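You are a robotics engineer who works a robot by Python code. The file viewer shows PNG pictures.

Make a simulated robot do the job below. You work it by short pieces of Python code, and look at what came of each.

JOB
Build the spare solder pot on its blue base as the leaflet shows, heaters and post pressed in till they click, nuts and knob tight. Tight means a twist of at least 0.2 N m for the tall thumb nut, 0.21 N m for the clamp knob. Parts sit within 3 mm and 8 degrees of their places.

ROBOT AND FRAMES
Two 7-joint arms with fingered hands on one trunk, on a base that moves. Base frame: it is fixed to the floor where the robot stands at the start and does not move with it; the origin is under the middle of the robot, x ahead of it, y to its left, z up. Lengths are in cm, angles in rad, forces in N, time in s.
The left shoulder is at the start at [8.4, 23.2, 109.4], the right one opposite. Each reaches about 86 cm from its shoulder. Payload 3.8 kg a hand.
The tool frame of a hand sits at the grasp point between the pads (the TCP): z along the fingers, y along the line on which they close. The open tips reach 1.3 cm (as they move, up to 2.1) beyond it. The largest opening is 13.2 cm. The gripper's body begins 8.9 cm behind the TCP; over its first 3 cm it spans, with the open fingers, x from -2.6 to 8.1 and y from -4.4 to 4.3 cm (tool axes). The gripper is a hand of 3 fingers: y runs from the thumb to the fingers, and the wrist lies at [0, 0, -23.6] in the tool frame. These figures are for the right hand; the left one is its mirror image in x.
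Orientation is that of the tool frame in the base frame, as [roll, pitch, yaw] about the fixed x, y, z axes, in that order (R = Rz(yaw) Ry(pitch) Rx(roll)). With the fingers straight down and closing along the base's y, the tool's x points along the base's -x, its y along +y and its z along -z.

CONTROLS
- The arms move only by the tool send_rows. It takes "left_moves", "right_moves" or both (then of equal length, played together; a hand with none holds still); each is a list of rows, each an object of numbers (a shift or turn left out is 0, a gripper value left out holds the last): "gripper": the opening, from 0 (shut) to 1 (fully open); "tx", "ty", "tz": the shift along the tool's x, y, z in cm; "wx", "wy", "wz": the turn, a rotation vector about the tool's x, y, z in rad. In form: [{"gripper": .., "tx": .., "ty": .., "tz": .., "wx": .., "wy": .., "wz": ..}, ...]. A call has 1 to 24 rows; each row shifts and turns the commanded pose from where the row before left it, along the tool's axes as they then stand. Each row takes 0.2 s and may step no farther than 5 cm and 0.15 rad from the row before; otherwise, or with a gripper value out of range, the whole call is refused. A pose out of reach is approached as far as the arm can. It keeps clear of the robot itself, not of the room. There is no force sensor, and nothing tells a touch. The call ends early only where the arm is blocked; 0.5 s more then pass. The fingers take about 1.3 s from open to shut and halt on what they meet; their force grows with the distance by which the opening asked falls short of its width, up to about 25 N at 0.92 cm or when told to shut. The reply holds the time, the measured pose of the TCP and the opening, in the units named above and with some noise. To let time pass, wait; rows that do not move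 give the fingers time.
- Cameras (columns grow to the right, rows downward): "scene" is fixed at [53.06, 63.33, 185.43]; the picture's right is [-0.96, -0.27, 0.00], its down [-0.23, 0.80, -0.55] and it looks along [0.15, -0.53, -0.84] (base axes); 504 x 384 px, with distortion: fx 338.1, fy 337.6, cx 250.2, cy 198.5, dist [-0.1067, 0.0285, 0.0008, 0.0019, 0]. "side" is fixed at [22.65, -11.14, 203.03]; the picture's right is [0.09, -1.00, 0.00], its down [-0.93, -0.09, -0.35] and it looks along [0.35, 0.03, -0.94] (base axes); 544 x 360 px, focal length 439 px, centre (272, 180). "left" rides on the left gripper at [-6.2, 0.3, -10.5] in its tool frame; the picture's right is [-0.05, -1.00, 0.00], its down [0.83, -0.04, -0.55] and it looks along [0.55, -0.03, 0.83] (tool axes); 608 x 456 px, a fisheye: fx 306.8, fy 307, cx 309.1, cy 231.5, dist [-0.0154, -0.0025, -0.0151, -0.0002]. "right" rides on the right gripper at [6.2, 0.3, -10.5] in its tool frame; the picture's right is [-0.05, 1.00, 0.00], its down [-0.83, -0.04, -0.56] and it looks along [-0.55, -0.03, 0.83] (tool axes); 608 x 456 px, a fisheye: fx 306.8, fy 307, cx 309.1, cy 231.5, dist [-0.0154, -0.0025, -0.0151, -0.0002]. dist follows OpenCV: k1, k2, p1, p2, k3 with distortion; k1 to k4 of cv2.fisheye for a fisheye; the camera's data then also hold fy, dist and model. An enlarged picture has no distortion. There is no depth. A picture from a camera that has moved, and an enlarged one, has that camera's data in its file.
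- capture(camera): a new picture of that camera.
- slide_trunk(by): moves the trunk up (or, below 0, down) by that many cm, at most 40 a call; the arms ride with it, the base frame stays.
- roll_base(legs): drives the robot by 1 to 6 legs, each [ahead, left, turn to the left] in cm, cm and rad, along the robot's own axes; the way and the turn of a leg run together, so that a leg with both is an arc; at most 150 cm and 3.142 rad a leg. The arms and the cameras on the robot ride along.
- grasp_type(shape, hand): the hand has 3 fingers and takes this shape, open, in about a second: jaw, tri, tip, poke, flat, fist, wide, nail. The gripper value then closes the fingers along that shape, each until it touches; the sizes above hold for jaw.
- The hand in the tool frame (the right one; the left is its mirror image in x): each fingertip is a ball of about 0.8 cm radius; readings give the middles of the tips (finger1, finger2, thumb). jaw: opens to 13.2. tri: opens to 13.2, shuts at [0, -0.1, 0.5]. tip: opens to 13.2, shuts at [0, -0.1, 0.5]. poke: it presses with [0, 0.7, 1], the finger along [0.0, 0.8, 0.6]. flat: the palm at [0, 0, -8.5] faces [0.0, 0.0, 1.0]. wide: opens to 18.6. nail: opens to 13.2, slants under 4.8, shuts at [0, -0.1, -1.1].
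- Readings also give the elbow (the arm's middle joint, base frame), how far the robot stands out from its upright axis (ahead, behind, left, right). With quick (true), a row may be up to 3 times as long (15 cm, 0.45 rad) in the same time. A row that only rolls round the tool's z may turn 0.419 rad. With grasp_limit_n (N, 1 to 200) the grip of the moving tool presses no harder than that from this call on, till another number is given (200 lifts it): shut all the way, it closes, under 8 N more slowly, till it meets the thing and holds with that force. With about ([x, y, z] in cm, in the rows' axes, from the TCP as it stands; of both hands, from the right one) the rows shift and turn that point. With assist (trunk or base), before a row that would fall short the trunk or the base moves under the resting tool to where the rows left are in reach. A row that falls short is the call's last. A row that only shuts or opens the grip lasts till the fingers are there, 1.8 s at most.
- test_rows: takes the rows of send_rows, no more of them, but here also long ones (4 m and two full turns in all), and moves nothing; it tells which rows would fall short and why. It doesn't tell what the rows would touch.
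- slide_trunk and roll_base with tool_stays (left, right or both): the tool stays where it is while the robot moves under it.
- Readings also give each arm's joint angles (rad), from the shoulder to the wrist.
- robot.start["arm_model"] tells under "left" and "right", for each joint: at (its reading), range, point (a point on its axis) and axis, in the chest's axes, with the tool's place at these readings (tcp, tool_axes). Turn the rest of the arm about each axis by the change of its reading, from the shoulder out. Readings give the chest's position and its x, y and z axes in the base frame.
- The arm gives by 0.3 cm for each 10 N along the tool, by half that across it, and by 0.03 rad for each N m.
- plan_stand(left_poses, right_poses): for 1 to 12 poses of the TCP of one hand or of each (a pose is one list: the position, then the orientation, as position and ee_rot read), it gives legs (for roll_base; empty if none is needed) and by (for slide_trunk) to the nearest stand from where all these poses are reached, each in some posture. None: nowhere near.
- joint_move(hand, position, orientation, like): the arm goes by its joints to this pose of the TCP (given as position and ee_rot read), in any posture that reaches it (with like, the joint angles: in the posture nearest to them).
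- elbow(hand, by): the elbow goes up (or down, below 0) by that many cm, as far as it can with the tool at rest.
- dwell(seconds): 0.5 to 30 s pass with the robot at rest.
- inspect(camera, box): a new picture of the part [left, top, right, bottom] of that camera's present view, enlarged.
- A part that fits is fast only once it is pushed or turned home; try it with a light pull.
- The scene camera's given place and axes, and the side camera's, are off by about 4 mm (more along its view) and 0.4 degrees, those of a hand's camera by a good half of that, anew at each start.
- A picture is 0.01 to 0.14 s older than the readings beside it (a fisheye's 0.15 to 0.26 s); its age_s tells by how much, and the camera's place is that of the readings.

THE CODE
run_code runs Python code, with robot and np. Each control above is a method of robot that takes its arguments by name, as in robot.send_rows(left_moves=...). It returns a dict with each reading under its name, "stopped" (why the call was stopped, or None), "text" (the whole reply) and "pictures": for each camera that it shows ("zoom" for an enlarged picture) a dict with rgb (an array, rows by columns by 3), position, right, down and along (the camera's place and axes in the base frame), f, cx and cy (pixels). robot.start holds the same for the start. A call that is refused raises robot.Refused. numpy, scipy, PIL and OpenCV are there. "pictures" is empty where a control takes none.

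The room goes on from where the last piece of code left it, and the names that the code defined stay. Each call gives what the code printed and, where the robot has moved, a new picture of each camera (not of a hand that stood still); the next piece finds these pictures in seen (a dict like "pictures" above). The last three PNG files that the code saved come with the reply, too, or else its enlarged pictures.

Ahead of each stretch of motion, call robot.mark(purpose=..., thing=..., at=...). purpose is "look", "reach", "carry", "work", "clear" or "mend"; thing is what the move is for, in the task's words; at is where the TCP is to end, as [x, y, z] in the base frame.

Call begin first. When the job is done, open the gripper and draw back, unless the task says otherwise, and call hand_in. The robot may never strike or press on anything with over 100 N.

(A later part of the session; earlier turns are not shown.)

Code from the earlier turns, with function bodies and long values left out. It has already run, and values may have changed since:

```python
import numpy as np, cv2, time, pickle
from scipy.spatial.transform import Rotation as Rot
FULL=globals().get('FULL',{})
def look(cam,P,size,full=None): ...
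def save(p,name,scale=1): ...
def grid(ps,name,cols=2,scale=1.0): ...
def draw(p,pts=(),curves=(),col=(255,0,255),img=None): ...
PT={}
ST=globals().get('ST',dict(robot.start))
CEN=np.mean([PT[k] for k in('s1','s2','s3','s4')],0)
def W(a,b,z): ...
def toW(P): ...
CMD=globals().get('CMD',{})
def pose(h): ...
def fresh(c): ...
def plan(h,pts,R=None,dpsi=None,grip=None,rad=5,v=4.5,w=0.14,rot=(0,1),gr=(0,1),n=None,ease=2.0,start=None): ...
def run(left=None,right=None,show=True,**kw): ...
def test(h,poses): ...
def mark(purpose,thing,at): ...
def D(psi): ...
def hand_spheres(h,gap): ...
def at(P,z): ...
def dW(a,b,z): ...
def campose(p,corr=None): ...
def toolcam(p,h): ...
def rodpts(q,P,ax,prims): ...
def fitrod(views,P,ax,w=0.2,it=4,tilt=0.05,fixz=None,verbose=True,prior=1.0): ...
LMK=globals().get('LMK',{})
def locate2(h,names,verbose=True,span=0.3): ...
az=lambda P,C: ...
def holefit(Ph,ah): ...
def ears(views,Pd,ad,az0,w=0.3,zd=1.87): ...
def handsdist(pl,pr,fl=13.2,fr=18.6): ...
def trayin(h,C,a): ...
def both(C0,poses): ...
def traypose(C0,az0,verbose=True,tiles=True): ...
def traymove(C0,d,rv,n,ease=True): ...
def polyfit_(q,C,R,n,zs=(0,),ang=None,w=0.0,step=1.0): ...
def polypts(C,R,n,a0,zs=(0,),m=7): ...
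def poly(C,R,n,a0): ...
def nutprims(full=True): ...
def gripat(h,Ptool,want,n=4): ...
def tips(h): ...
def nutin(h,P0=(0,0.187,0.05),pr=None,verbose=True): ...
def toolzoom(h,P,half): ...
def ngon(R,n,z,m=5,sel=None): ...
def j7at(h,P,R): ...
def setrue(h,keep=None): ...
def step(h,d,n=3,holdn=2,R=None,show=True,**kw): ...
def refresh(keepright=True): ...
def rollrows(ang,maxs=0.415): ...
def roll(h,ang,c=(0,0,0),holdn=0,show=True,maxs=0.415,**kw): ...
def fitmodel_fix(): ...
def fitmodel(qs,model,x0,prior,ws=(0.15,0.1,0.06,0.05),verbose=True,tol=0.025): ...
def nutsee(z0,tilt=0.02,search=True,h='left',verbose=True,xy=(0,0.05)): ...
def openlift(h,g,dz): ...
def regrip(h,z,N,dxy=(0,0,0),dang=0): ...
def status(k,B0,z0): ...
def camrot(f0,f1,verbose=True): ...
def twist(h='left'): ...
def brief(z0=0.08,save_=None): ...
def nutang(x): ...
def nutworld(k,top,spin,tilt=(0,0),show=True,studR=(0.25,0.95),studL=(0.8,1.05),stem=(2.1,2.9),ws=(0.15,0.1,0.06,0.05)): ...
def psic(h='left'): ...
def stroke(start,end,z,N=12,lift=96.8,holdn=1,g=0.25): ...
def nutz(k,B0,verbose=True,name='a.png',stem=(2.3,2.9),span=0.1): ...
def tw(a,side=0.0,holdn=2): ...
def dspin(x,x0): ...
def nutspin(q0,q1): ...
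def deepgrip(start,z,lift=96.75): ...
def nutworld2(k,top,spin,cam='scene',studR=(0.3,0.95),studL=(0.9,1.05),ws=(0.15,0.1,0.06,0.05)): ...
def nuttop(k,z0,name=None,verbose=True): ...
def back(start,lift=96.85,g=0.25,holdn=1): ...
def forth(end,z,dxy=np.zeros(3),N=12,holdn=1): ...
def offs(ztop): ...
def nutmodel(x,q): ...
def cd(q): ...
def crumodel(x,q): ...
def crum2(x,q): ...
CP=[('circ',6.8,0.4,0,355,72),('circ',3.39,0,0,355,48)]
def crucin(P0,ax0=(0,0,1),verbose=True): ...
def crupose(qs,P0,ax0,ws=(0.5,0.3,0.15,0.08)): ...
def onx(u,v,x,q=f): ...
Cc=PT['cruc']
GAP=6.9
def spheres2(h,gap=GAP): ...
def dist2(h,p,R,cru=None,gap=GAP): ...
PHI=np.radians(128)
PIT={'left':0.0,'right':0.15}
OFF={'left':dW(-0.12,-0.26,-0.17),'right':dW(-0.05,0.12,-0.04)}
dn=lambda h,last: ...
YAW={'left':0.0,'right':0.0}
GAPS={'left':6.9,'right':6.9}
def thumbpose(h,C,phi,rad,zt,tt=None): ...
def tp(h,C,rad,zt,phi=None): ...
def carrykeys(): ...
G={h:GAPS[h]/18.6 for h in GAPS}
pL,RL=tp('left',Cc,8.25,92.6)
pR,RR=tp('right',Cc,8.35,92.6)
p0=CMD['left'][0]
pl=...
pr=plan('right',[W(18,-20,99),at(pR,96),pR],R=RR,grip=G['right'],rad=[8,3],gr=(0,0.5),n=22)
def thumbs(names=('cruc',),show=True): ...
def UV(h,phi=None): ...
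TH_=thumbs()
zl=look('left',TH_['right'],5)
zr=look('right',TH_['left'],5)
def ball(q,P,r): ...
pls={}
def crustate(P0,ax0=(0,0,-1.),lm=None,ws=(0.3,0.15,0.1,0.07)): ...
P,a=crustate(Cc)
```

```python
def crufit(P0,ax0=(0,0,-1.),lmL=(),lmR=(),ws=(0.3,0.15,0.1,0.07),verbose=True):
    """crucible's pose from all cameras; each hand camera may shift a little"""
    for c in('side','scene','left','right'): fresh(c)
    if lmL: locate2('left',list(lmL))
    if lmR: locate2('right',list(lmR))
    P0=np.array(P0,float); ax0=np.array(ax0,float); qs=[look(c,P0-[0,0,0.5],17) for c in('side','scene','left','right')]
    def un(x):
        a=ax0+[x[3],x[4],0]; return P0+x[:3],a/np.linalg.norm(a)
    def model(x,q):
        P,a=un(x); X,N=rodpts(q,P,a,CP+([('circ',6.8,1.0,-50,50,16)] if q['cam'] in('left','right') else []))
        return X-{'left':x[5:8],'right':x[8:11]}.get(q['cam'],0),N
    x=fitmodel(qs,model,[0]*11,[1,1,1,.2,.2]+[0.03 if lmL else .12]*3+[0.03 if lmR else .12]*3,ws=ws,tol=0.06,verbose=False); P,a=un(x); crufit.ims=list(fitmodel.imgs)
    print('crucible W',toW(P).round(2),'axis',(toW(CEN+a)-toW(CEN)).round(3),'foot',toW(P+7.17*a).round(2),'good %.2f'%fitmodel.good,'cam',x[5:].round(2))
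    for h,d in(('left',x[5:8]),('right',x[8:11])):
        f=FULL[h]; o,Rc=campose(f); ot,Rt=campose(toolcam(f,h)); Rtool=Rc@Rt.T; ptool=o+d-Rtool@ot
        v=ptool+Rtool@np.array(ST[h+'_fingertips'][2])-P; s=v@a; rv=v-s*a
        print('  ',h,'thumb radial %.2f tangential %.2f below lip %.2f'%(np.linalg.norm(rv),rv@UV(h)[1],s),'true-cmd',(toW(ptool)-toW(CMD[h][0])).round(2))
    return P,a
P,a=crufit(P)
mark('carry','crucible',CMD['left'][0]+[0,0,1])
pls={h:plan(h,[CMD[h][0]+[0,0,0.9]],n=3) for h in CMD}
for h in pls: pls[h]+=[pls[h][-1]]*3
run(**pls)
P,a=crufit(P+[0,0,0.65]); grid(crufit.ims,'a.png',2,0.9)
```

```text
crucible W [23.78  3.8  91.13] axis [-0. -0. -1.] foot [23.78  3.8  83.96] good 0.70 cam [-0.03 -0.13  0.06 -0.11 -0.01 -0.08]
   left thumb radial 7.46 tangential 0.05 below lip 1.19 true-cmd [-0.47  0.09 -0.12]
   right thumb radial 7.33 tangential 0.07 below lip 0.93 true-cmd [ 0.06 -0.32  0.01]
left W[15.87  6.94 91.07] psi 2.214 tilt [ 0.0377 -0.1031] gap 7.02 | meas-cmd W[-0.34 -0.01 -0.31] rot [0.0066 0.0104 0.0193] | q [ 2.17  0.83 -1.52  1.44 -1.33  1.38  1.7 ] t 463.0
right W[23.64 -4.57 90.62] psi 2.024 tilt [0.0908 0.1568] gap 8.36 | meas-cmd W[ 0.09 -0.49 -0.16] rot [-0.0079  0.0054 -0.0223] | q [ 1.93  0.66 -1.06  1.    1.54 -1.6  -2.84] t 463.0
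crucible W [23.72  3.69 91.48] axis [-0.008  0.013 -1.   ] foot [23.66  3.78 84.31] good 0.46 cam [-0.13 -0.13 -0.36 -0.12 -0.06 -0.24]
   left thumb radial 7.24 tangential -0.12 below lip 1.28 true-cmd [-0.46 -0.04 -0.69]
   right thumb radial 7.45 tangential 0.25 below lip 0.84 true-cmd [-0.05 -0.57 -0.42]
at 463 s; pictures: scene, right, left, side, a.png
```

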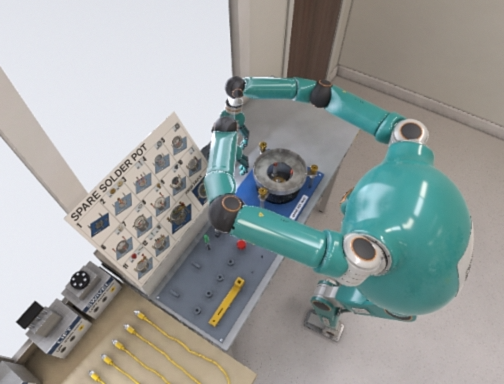

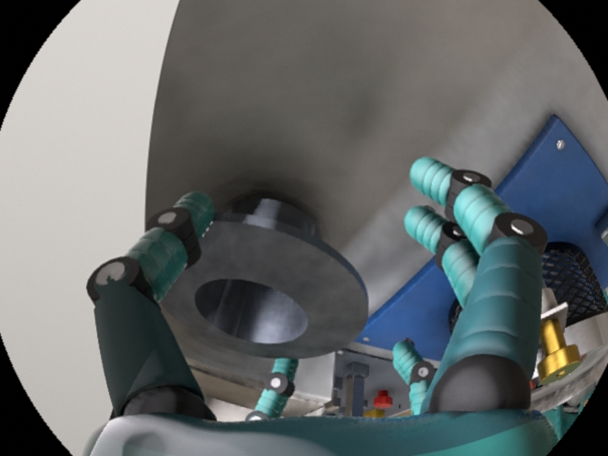

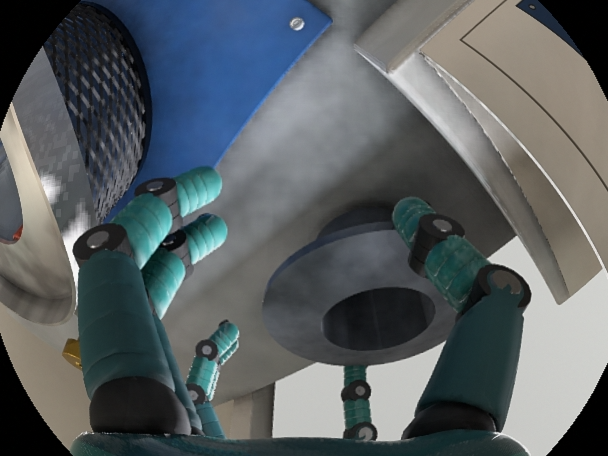

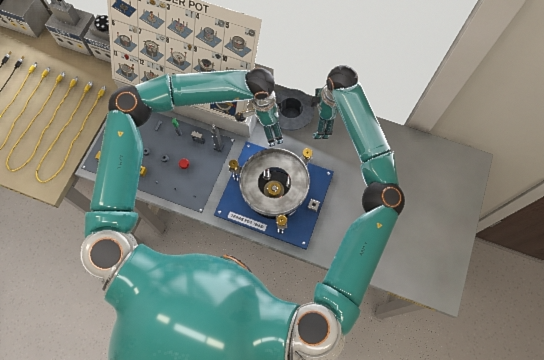

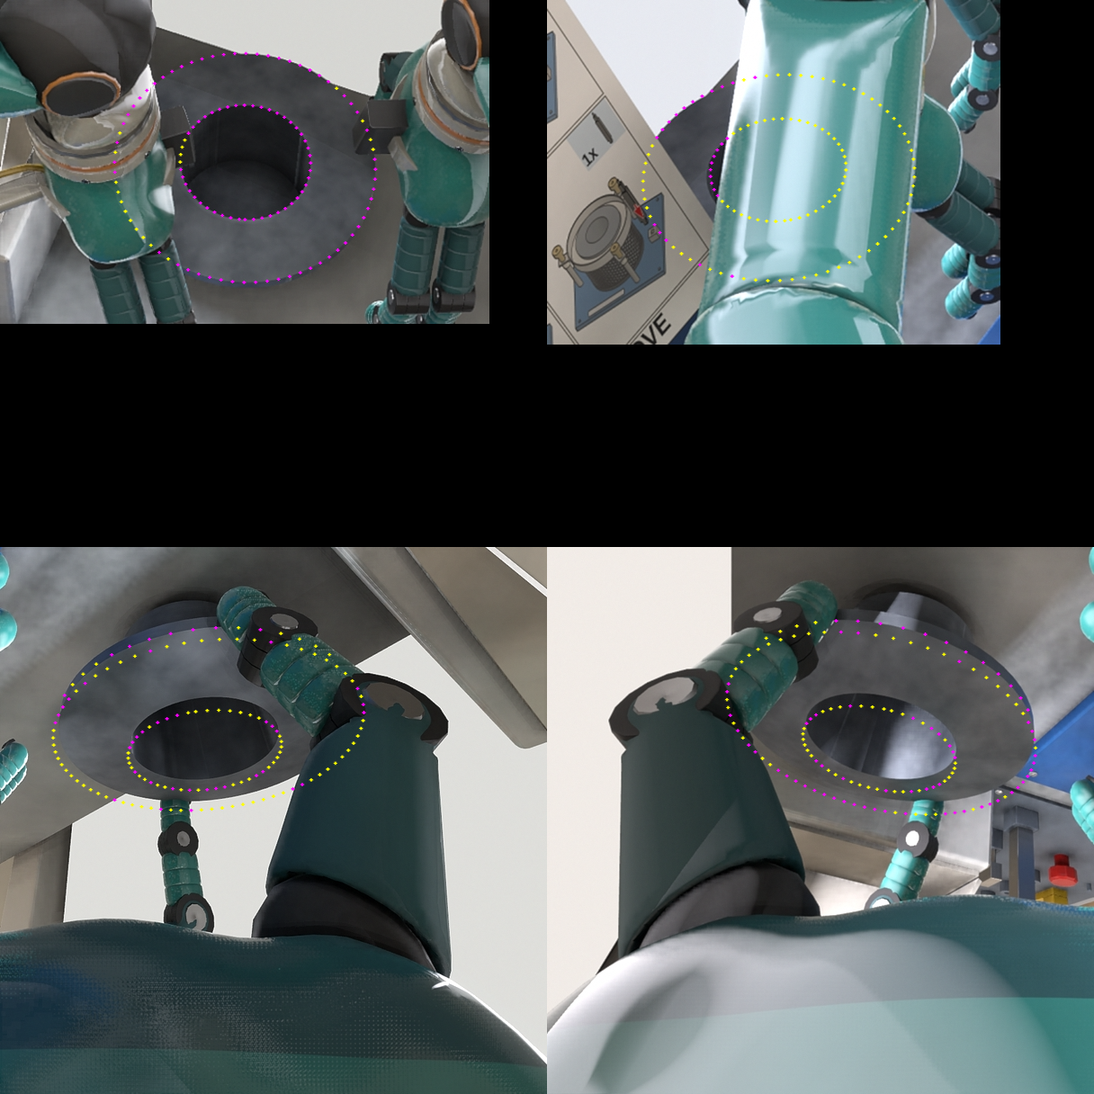

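```python
for z in(91.1,91.3):
    P,a=crufit(at(P,z),lmL=['bFL'],lmR=['bFR'])
grid(crufit.ims[2:]+[look('left',at(Cc,84.5),7),look('right',at(Cc,84.5),7)],'a.png',2,1); print(ST['left_fingertips'],ST['right_fingertips'])
```

```text
locate left  bFL 27/30 shift [-0.007 -0.036  0.01  -0.     0.    -0.   ] true-cmd [-0.371  0.083 -0.324]
locate right  bFR 22/30 shift [ 0.034  0.067 -0.141  0.    -0.    -0.   ] true-cmd [ 0.068 -0.406 -0.314]
crucible W [23.91  3.73 91.12] axis [-0.     0.001 -1.   ] foot [23.91  3.74 83.95] good 0.71 cam [-0.06 -0.03 -0.04 -0.01 -0.01  0.09]
   left thumb radial 7.37 tangential -0.02 below lip 0.49 true-cmd [-0.42  0.04 -0.37]
   right thumb radial 7.30 tangential 0.25 below lip 0.40 true-cmd [ 0.06 -0.42 -0.22]
locate left  bFL 25/30 shift [-0.006 -0.04   0.006 -0.     0.    -0.   ] true-cmd [-0.369  0.079 -0.328]
locate right  bFR 22/30 shift [ 0.034  0.067 -0.141  0.    -0.    -0.   ] true-cmd [ 0.068 -0.406 -0.314]
crucible W [23.93  3.74 91.08] axis [ 0.001 -0.001 -1.   ] foot [23.94  3.73 83.91] good 0.71 cam [-0.07 -0.01 -0.06  0.01  0.02  0.04]
   left thumb radial 7.39 tangential 0.00 below lip 0.45 true-cmd [-0.44  0.05 -0.39]
   right thumb radial 7.27 tangential 0.25 below lip 0.43 true-cmd [ 0.07 -0.38 -0.27]
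[[-1.22, 4.29, 0.54], [1.12, 4.31, 0.46], [0.06, -4.42, 0.37]] [[1.24, 5.07, 0.53], [-1.24, 4.97, 0.52], [-0.01, -5.14, 0.46]]
at 463 s; pictures: a.png
```

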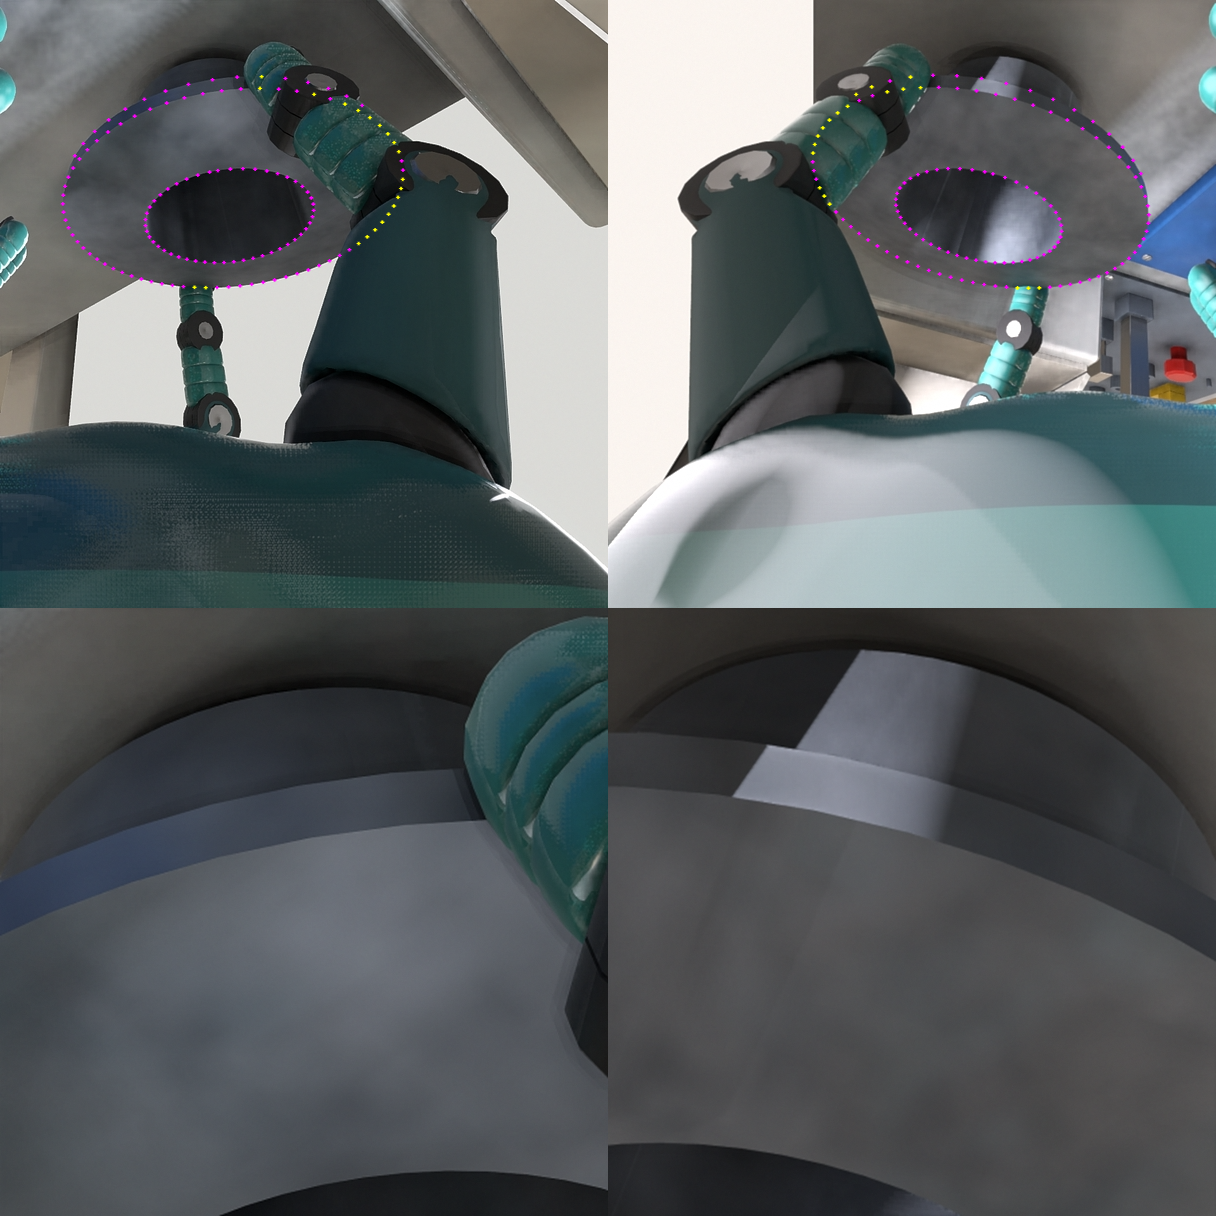

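```python
Cc=at(P,91.05); PT['cruc']=Cc; LMK['cruc']=(Cc,CP,16,0.3); print(toW(Cc))
TTm={'left':np.array([0,-4.38,0.42]),'right':np.array([0,-5.1,0.43])}
LEANS={'left':0.17,'right':0.2}
def thumbpose(h,C,phi,rad,zt,tang=0.0,lean=None,dyaw=0.0):
    az=phi if h=='left' else phi+np.pi; u=dW(np.cos(az),np.sin(az),0); R0=D(phi+YAW[h]+dyaw); y=D(phi)[:,1]
    R=Rot.from_rotvec(np.cross([0,0,1],u)*(LEANS[h] if lean is None else lean)).as_matrix()@Rot.from_rotvec(np.cross([0,0,1],y)*PIT[h]).as_matrix()@R0
    return at(C+u*rad+y*tang,zt)-R@TTm[h],R
def spheres2(h,gap=GAP):
    tf=gap/2+0.8; tt=gap/2+0.9; out=[]
    chains=[[(x,tf,0.5,0.85),(x,tf+0.8,-1.85,1.1),(x,5.2,-5.0,1.25),(x,2.8,-9.5,1.4)] for x in(1.2,-1.2)]+[[(0,-tt,0.42,0.9),(0,-tt-0.75,-1.85,1.15),(0,-5.3,-4.9,1.35),(0,-2.9,-9.5,1.5)]]
    for c in chains:
        c=np.array(c)
        for a,b in zip(c,c[1:]):
            for t in np.linspace(0,1,5): out.append(a+(b-a)*t)
    return np.vstack([np.array(out),hand_spheres(h,gap)[45:]])
for rad in(7.7,7.25):
    print(rad,dist2('left',*thumbpose('left',Cc,PHI,rad,89.55),Cc,gap=7.0),dist2('left',*thumbpose('left',Cc,PHI,rad,96),gap=7.0)['leaf'])
for h in('left','right'):
    for rad in(7.2,7.7): print(h,rad,dist2(h,*thumbpose(h,CEN,np.radians(120),rad,94.25),gap=GAPS[h]))
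print(j7at('right',*thumbpose('right',Cc,PHI,7.7,89.55)),j7at('right',*thumbpose('right',Cc,PHI,6.1,97)))
```

```text
[23.9318  3.7434 91.05  ]
7.7 {'box': 1.13, 'leaf': 1.19, 'rim': 1.25, 'mesh': 2.68, 'nuts': 6.71, 'post': 3.08, 'cru(fingers)': 3.46} 1.19
7.25 {'box': 1.48, 'leaf': 1.55, 'rim': 1.32, 'mesh': 2.76, 'nuts': 6.42, 'post': 3.51, 'cru(fingers)': 3.19} 1.55
left 7.2 {'box': 17.58, 'leaf': 17.19, 'rim': 0.62, 'mesh': 0.65, 'nuts': 3.05, 'post': 14.21}
left 7.7 {'box': 17.67, 'leaf': 17.22, 'rim': 0.13, 'mesh': 0.65, 'nuts': 2.85, 'post': 14.04}
right 7.2 {'box': 21.09, 'leaf': 21.44, 'rim': 0.35, 'mesh': 0.66, 'nuts': 1.81, 'post': 24.7}
right 7.7 {'box': 21.36, 'leaf': 21.73, 'rim': 0.03, 'mesh': 0.66, 'nuts': 2.26, 'post': 25.1}
(array([ 1.9 ,  0.65, -1.02,  0.91,  1.59, -1.59, -2.95]), 0.0) (array([ 2.02,  0.65, -1.  ,  0.89,  1.62, -1.7 , -2.9 ]), 0.0)
at 463 s; pictures: none, as the robot has not moved
```

```python
import inspect as _I
P_,a_=crufit(Cc,lmL=['bFL'],lmR=['bFR'])
grid(crufit.ims,'g.png') if False else None
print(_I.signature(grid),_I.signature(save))
print(PT['cruc'],toW(Cc))
```

```text
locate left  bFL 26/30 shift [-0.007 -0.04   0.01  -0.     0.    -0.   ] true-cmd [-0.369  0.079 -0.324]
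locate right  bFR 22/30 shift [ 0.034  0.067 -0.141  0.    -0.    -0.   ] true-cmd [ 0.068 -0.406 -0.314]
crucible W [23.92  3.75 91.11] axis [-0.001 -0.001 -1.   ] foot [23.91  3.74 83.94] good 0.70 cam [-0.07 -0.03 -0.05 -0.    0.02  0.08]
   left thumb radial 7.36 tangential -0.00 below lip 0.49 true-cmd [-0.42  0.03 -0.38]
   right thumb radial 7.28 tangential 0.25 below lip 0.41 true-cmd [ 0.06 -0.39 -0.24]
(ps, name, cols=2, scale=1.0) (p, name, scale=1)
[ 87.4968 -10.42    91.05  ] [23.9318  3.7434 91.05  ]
at 463 s; pictures: 1665_zoom.png, 1666_zoom.png, 1667_zoom.png
```

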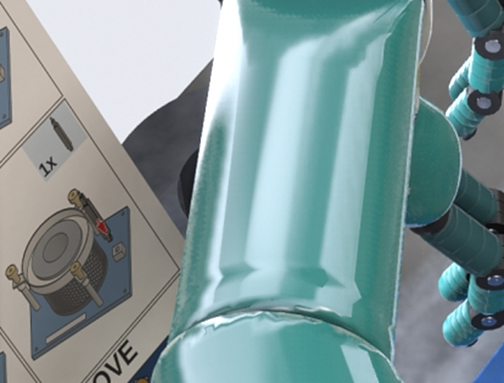

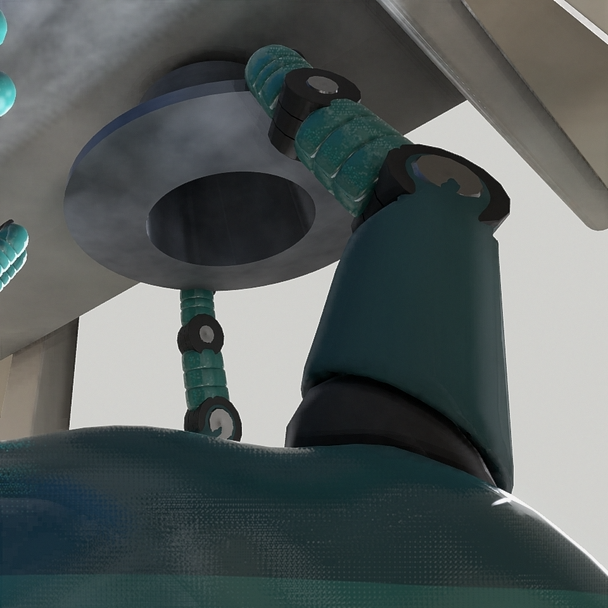

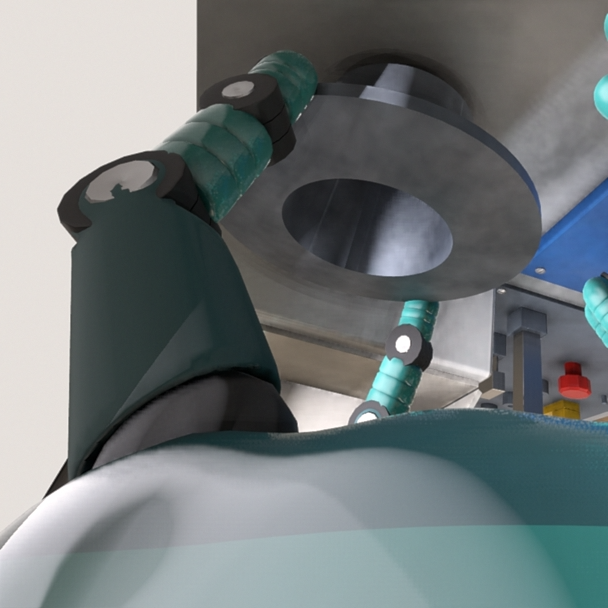

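```python
pls={}
for h in('left','right'):
    p1,R1=thumbpose(h,Cc,PHI,7.8,90.5,tang=0.1,lean=LEANS[h]-0.03); p2,R2=thumbpose(h,Cc,PHI,7.8,89.55,tang=0.12)
    a=plan(h,[p1-OFF[h]],R=R1,n=3); b=plan(h,[p2-OFF[h]],R=R2,n=3,start=a[-1])
    pls[h]=a+b+[b[-1]]*2
    print(h,[ (toW(x[0]+x[1]@TTm[h]+OFF[h])).round(2) for x in pls[h]], dist2(h,p2,R2,Cc,GAPS[h]))
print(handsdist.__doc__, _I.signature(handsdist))
for h in pls: test(h,pls[h])
```

```text
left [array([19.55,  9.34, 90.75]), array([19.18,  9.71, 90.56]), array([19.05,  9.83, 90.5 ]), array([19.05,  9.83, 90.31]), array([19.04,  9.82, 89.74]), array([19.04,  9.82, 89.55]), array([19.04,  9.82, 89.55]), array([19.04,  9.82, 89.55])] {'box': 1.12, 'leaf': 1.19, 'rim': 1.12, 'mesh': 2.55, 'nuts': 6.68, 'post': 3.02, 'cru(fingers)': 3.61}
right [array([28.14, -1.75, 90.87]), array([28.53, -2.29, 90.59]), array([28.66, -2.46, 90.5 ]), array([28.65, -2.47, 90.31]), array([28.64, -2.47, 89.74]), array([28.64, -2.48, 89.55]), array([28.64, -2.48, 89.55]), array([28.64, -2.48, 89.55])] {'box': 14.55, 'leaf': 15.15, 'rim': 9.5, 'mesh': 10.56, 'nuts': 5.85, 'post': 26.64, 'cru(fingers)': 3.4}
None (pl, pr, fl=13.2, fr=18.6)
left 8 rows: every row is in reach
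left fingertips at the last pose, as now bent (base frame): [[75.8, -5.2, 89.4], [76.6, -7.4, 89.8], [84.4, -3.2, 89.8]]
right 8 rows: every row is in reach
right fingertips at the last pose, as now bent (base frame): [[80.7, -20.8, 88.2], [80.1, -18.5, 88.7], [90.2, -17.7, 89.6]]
at 463 s; pictures: scene, side
```

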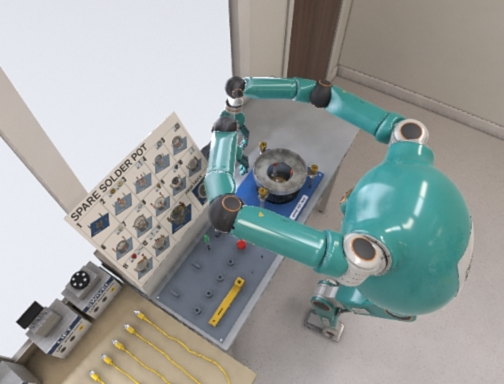

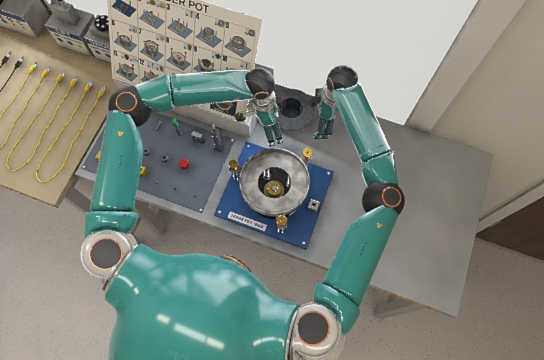

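```python
mark('mend','crucible',pls['left'][-1][0])
run(left=pls['left'],right=pls['right'])
P_,a_=crufit(Cc,lmL=['bFL'],lmR=['bFR'])
grid(crufit.ims,'g.png')
```

```text
left W[15.34  7.2  90.18] psi 2.201 tilt [ 0.0636 -0.1589] gap 6.88 | meas-cmd W[-0.21 -0.37  0.08] rot [-0.0031  0.0023  0.0059] | q [ 2.17  0.9  -1.54  1.55 -1.35  1.28  1.72] t 464.8
right W[24.09 -4.92 89.55] psi 2.035 tilt [0.0634 0.2394] gap 8.35 | meas-cmd W[-0.07  0.06  0.11] rot [ 0.0007 -0.0006 -0.0009] | q [ 1.92  0.67 -1.07  0.92  1.63 -1.57 -2.94] t 464.8
locate left  bFL 26/30 shift [ 0.137  0.131 -0.045  0.    -0.     0.   ] true-cmd [-0.194 -0.233 -0.039]
locate right  bFR 22/30 shift [-0.051  0.046 -0.058  0.    -0.    -0.   ] true-cmd [-0.216  0.06  -0.07 ]
crucible W [23.95  3.75 91.06] axis [-0.001  0.001 -1.   ] foot [23.95  3.75 83.89] good 0.75 cam [-0.04 -0.01  0.02  0.06  0.01  0.1 ]
   left thumb radial 7.88 tangential 0.21 below lip 1.34 true-cmd [-0.23 -0.25 -0.02]
   right thumb radial 7.75 tangential 0.20 below lip 1.44 true-cmd [-0.16  0.09  0.03]
at 465 s; pictures: scene, right, left, side, g.png
```

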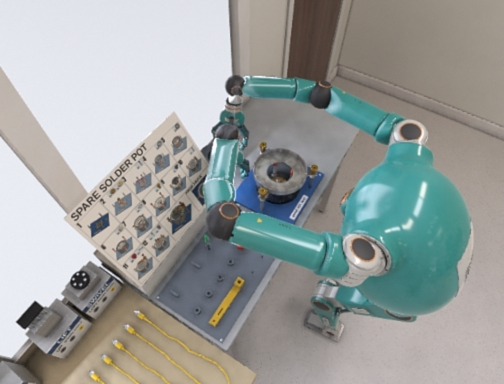

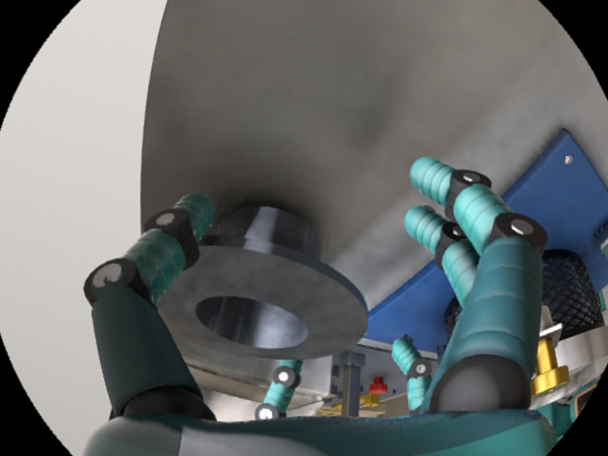

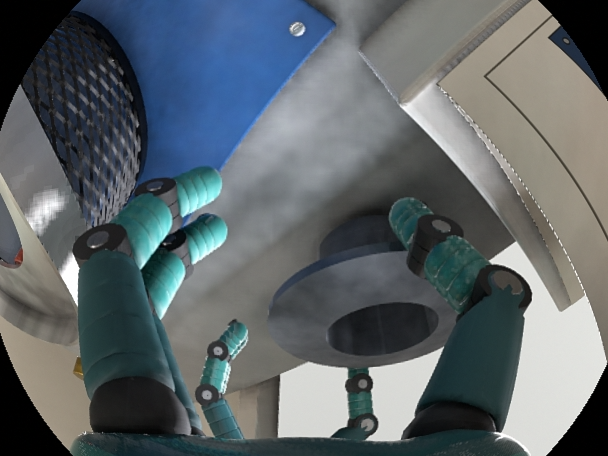

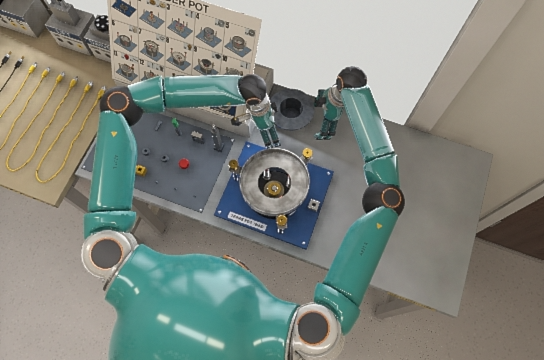

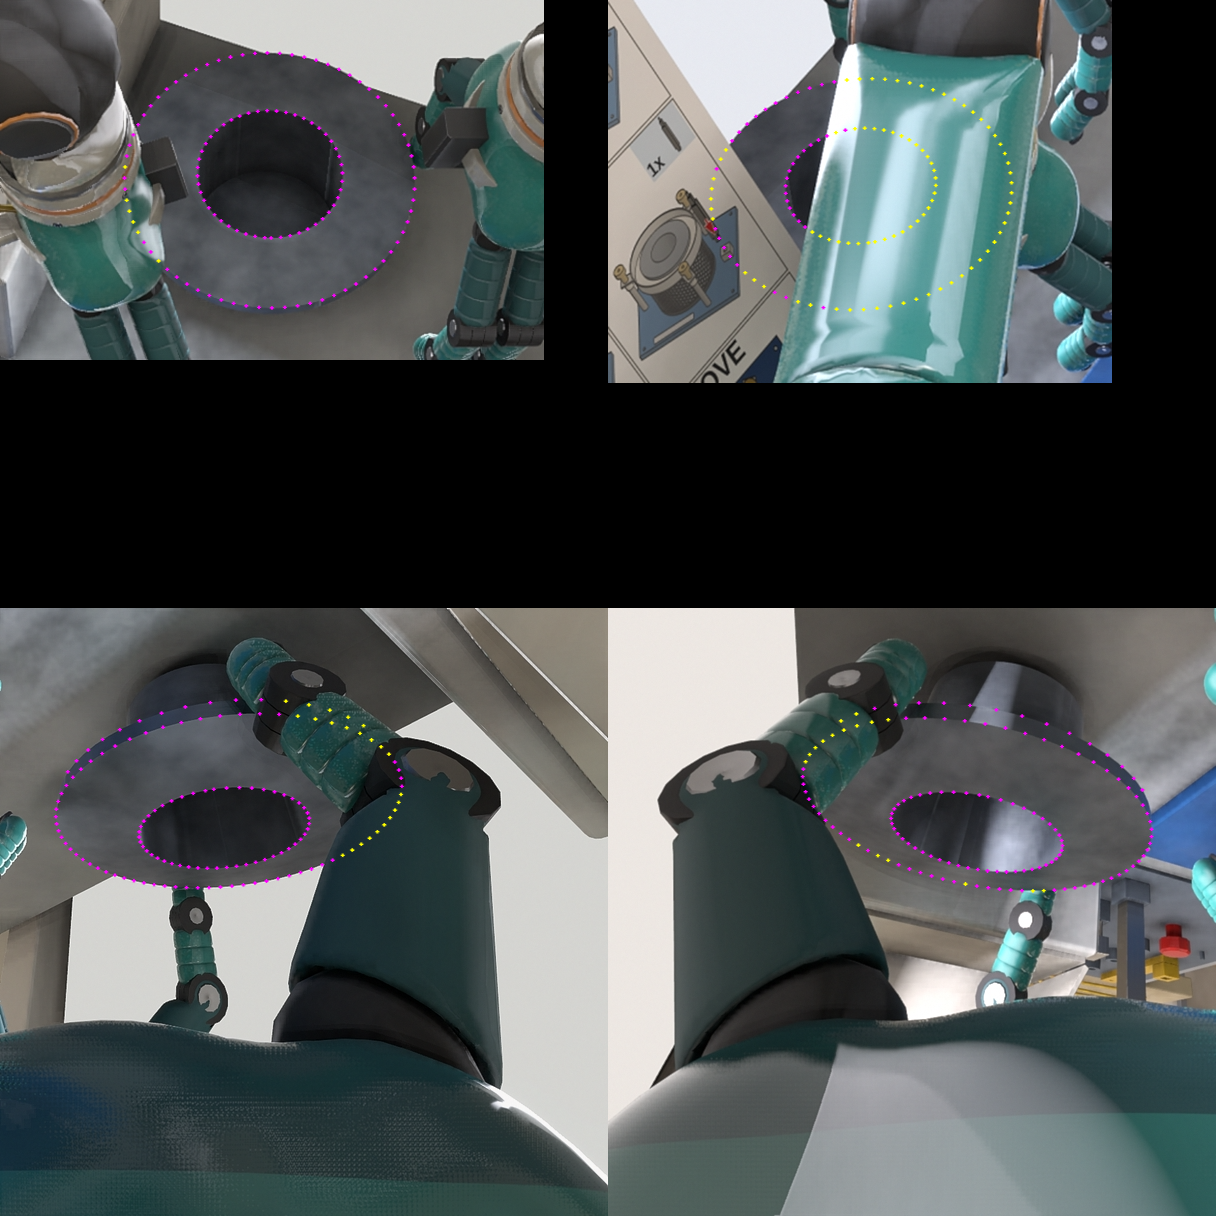

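```python
Cc=W(23.94,3.75,91.05)
OFF={'left':dW(-0.21,-0.24,-0.04),'right':dW(-0.19,0.08,-0.03)}
DY={'left':-0.02,'right':0.02}; TG={'left':0.1,'right':0.15}
def tq(h,C,rad,zt,phi=None):
    p,R=thumbpose(h,C,PHI if phi is None else phi,rad,zt,tang=TG[h],dyaw=DY[h]); return p-OFF[h],R
pls={}
for h in('left','right'):
    p,R=tq(h,Cc,6.05,89.58); a=plan(h,[p],R=R,n=7); pls[h]=a+[a[-1]]*2
    print(h,(toW(p)-toW(CMD[h][0])).round(2))
mark('work','crucible',pls['left'][-1][0])
run(left=pls['left'],right=pls['right'])
P_,a_=crufit(Cc,lmL=['bFL'],lmR=['bFR'])
grid(crufit.ims,'g.png')
```

```text
left [ 1.14 -1.31 -0.11]
right [-0.91  1.32 -0.  ]
left W[16.08  6.57 89.91] psi 2.211 tilt [ 0.0705 -0.1446] gap 7.13 | meas-cmd W[-0.62  0.3  -0.08] rot [ 0.0093 -0.0001  0.0363] | q [ 2.17  0.86 -1.54  1.49 -1.35  1.29  1.73] t 467.1
right W[23.67 -4.7  89.39] psi 2.011 tilt [0.0733 0.2326] gap 8.44 | meas-cmd W[ 0.42 -1.04 -0.05] rot [-0.0032 -0.0001 -0.045 ] | q [ 1.92  0.68 -1.07  0.97  1.61 -1.56 -2.88] t 467.1
locate left  bFL 25/30 shift [ 0.169 -0.004  0.022 -0.    -0.    -0.   ] true-cmd [-0.508  0.441 -0.14 ]
locate right  bFR 22/30 shift [ 0.016  0.019 -0.113 -0.    -0.    -0.   ] true-cmd [ 0.282 -0.864 -0.179]
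crucible W [24.27  3.58 91.07] axis [-0.003  0.008 -1.   ] foot [24.25  3.63 83.9 ] good 0.71 cam [-0.02  0.   -0.05  0.08 -0.06  0.06]
   left thumb radial 7.36 tangential -0.06 below lip 1.68 true-cmd [-0.53  0.44 -0.19]
   right thumb radial 7.11 tangential 0.49 below lip 1.46 true-cmd [ 0.37 -0.9  -0.12]
at 467 s; pictures: scene, right, left, side, g.png
```

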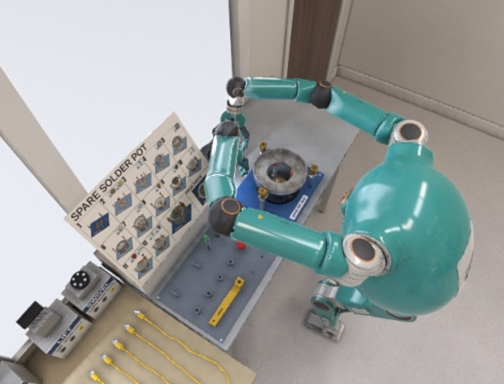

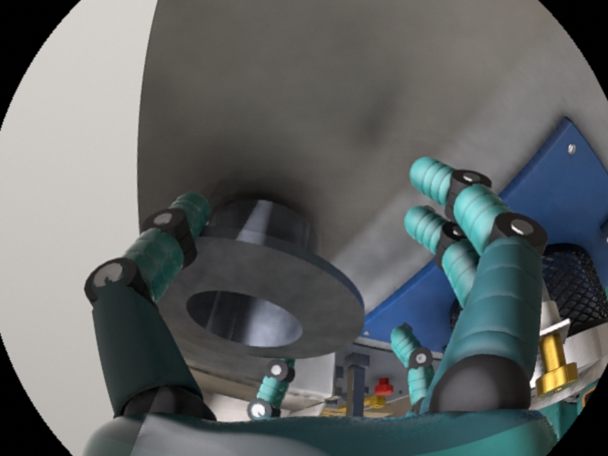

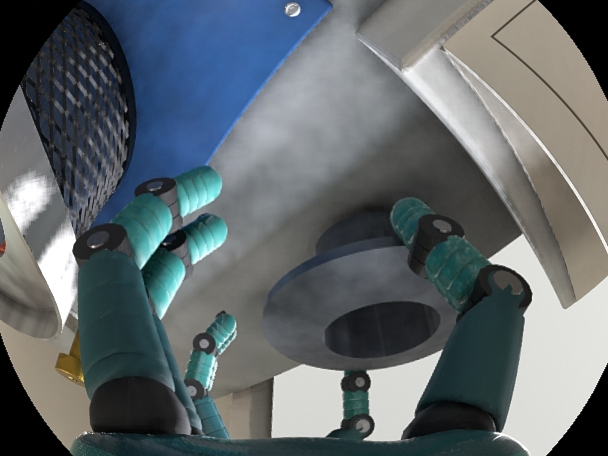

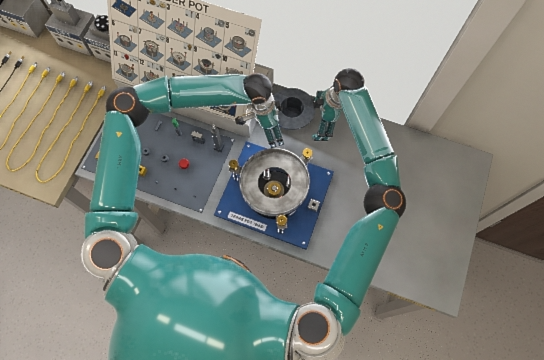

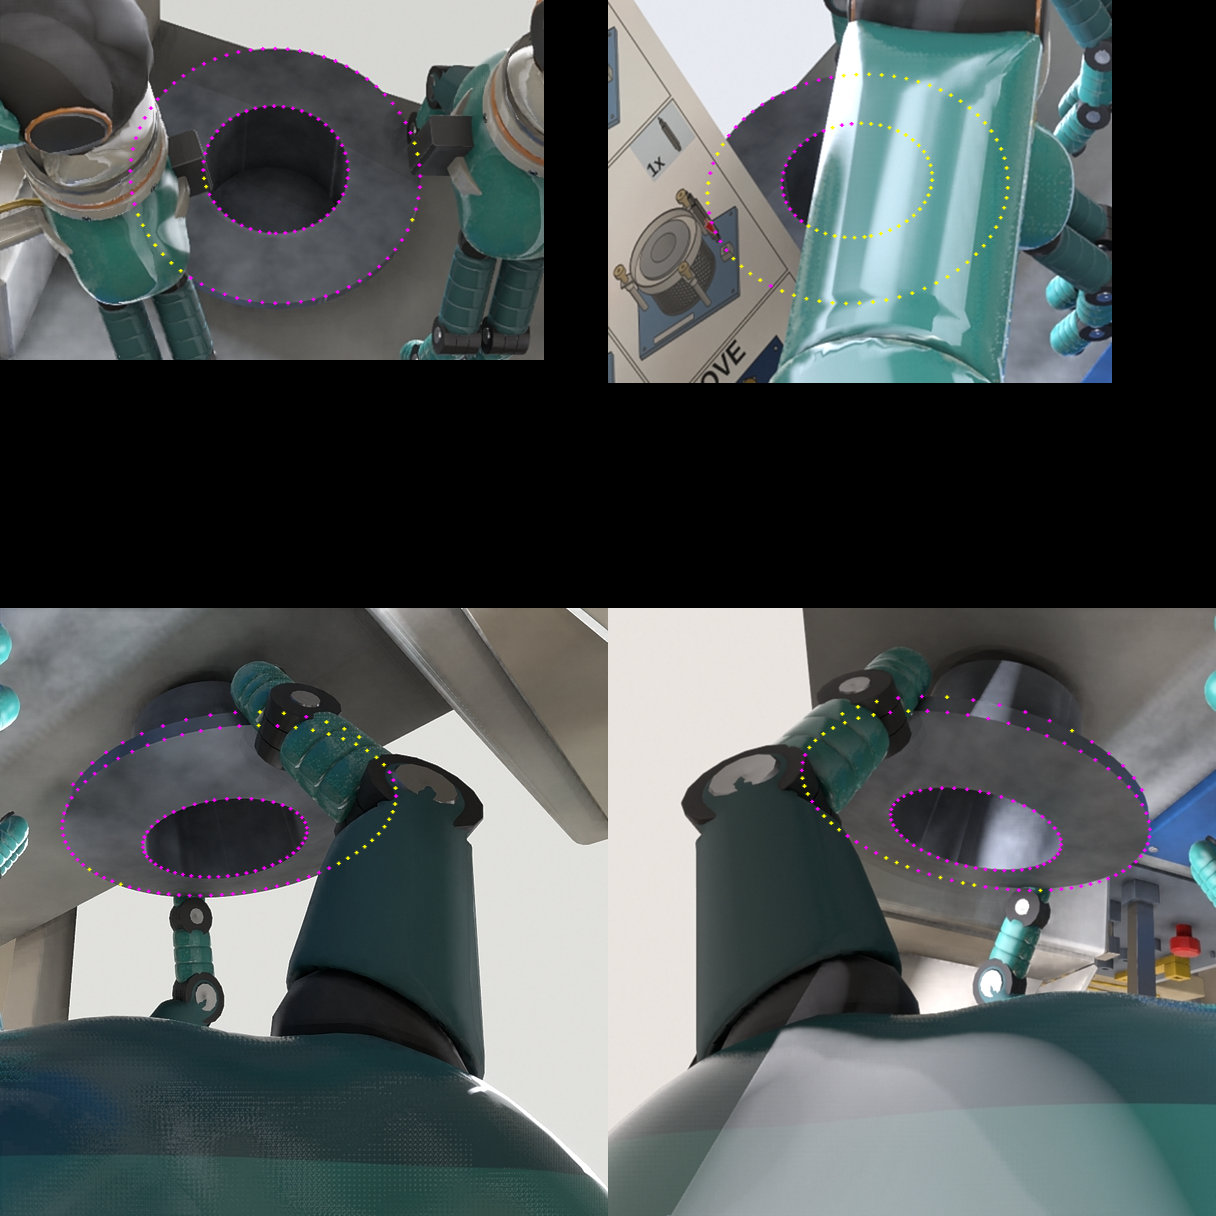

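```python
pls={}
for h in('left','right'):
    a=plan(h,[CMD[h][0]+[0,0,1.5]],n=5); pls[h]=a+[a[-1]]*2
mark('carry','crucible',W(0,0,95))
run(left=pls['left'],right=pls['right'])
C1=W(24.27,3.58,92.2)
P_,a_=crufit(C1,lmL=['bFL'],lmR=['bFR'],ws=(0.6,0.3,0.15,0.1,0.07))
grid(crufit.ims,'g.png')
```

```text
left W[16.11  6.8  90.89] psi 2.211 tilt [ 0.0539 -0.1457] gap 6.87 | meas-cmd W[-0.59  0.54 -0.6 ] rot [0.0085 0.0167 0.0357] | q [ 2.18  0.86 -1.53  1.48 -1.33  1.32  1.71] t 468.7
right W[23.63 -4.57 90.42] psi 2.012 tilt [0.0608 0.2272] gap 8.35 | meas-cmd W[ 0.38 -0.91 -0.52] rot [-0.009   0.0127 -0.045 ] | q [ 1.94  0.67 -1.06  0.95  1.62 -1.59 -2.88] t 468.7
locate left  bFL 26/30 shift [ 0.019  0.11  -0.059  0.    -0.    -0.   ] true-cmd [-0.484  0.485 -0.751]
locate right  bFR 22/30 shift [-0.016 -0.04  -0.081 -0.    -0.     0.   ] true-cmd [ 0.414 -0.9   -0.526]
crucible W [24.24  3.57 91.91] axis [-0.032 -0.033 -0.999] foot [24.01  3.33 84.75] good 0.72 cam [-0.04 -0.06 -0.05 -0.02  0.03 -0.05]
   left thumb radial 7.32 tangential -0.06 below lip 1.57 true-cmd [-0.51  0.42 -0.8 ]
   right thumb radial 7.07 tangential 0.44 below lip 1.49 true-cmd [ 0.39 -0.88 -0.58]
at 469 s; pictures: scene, right, left, side, g.png
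```

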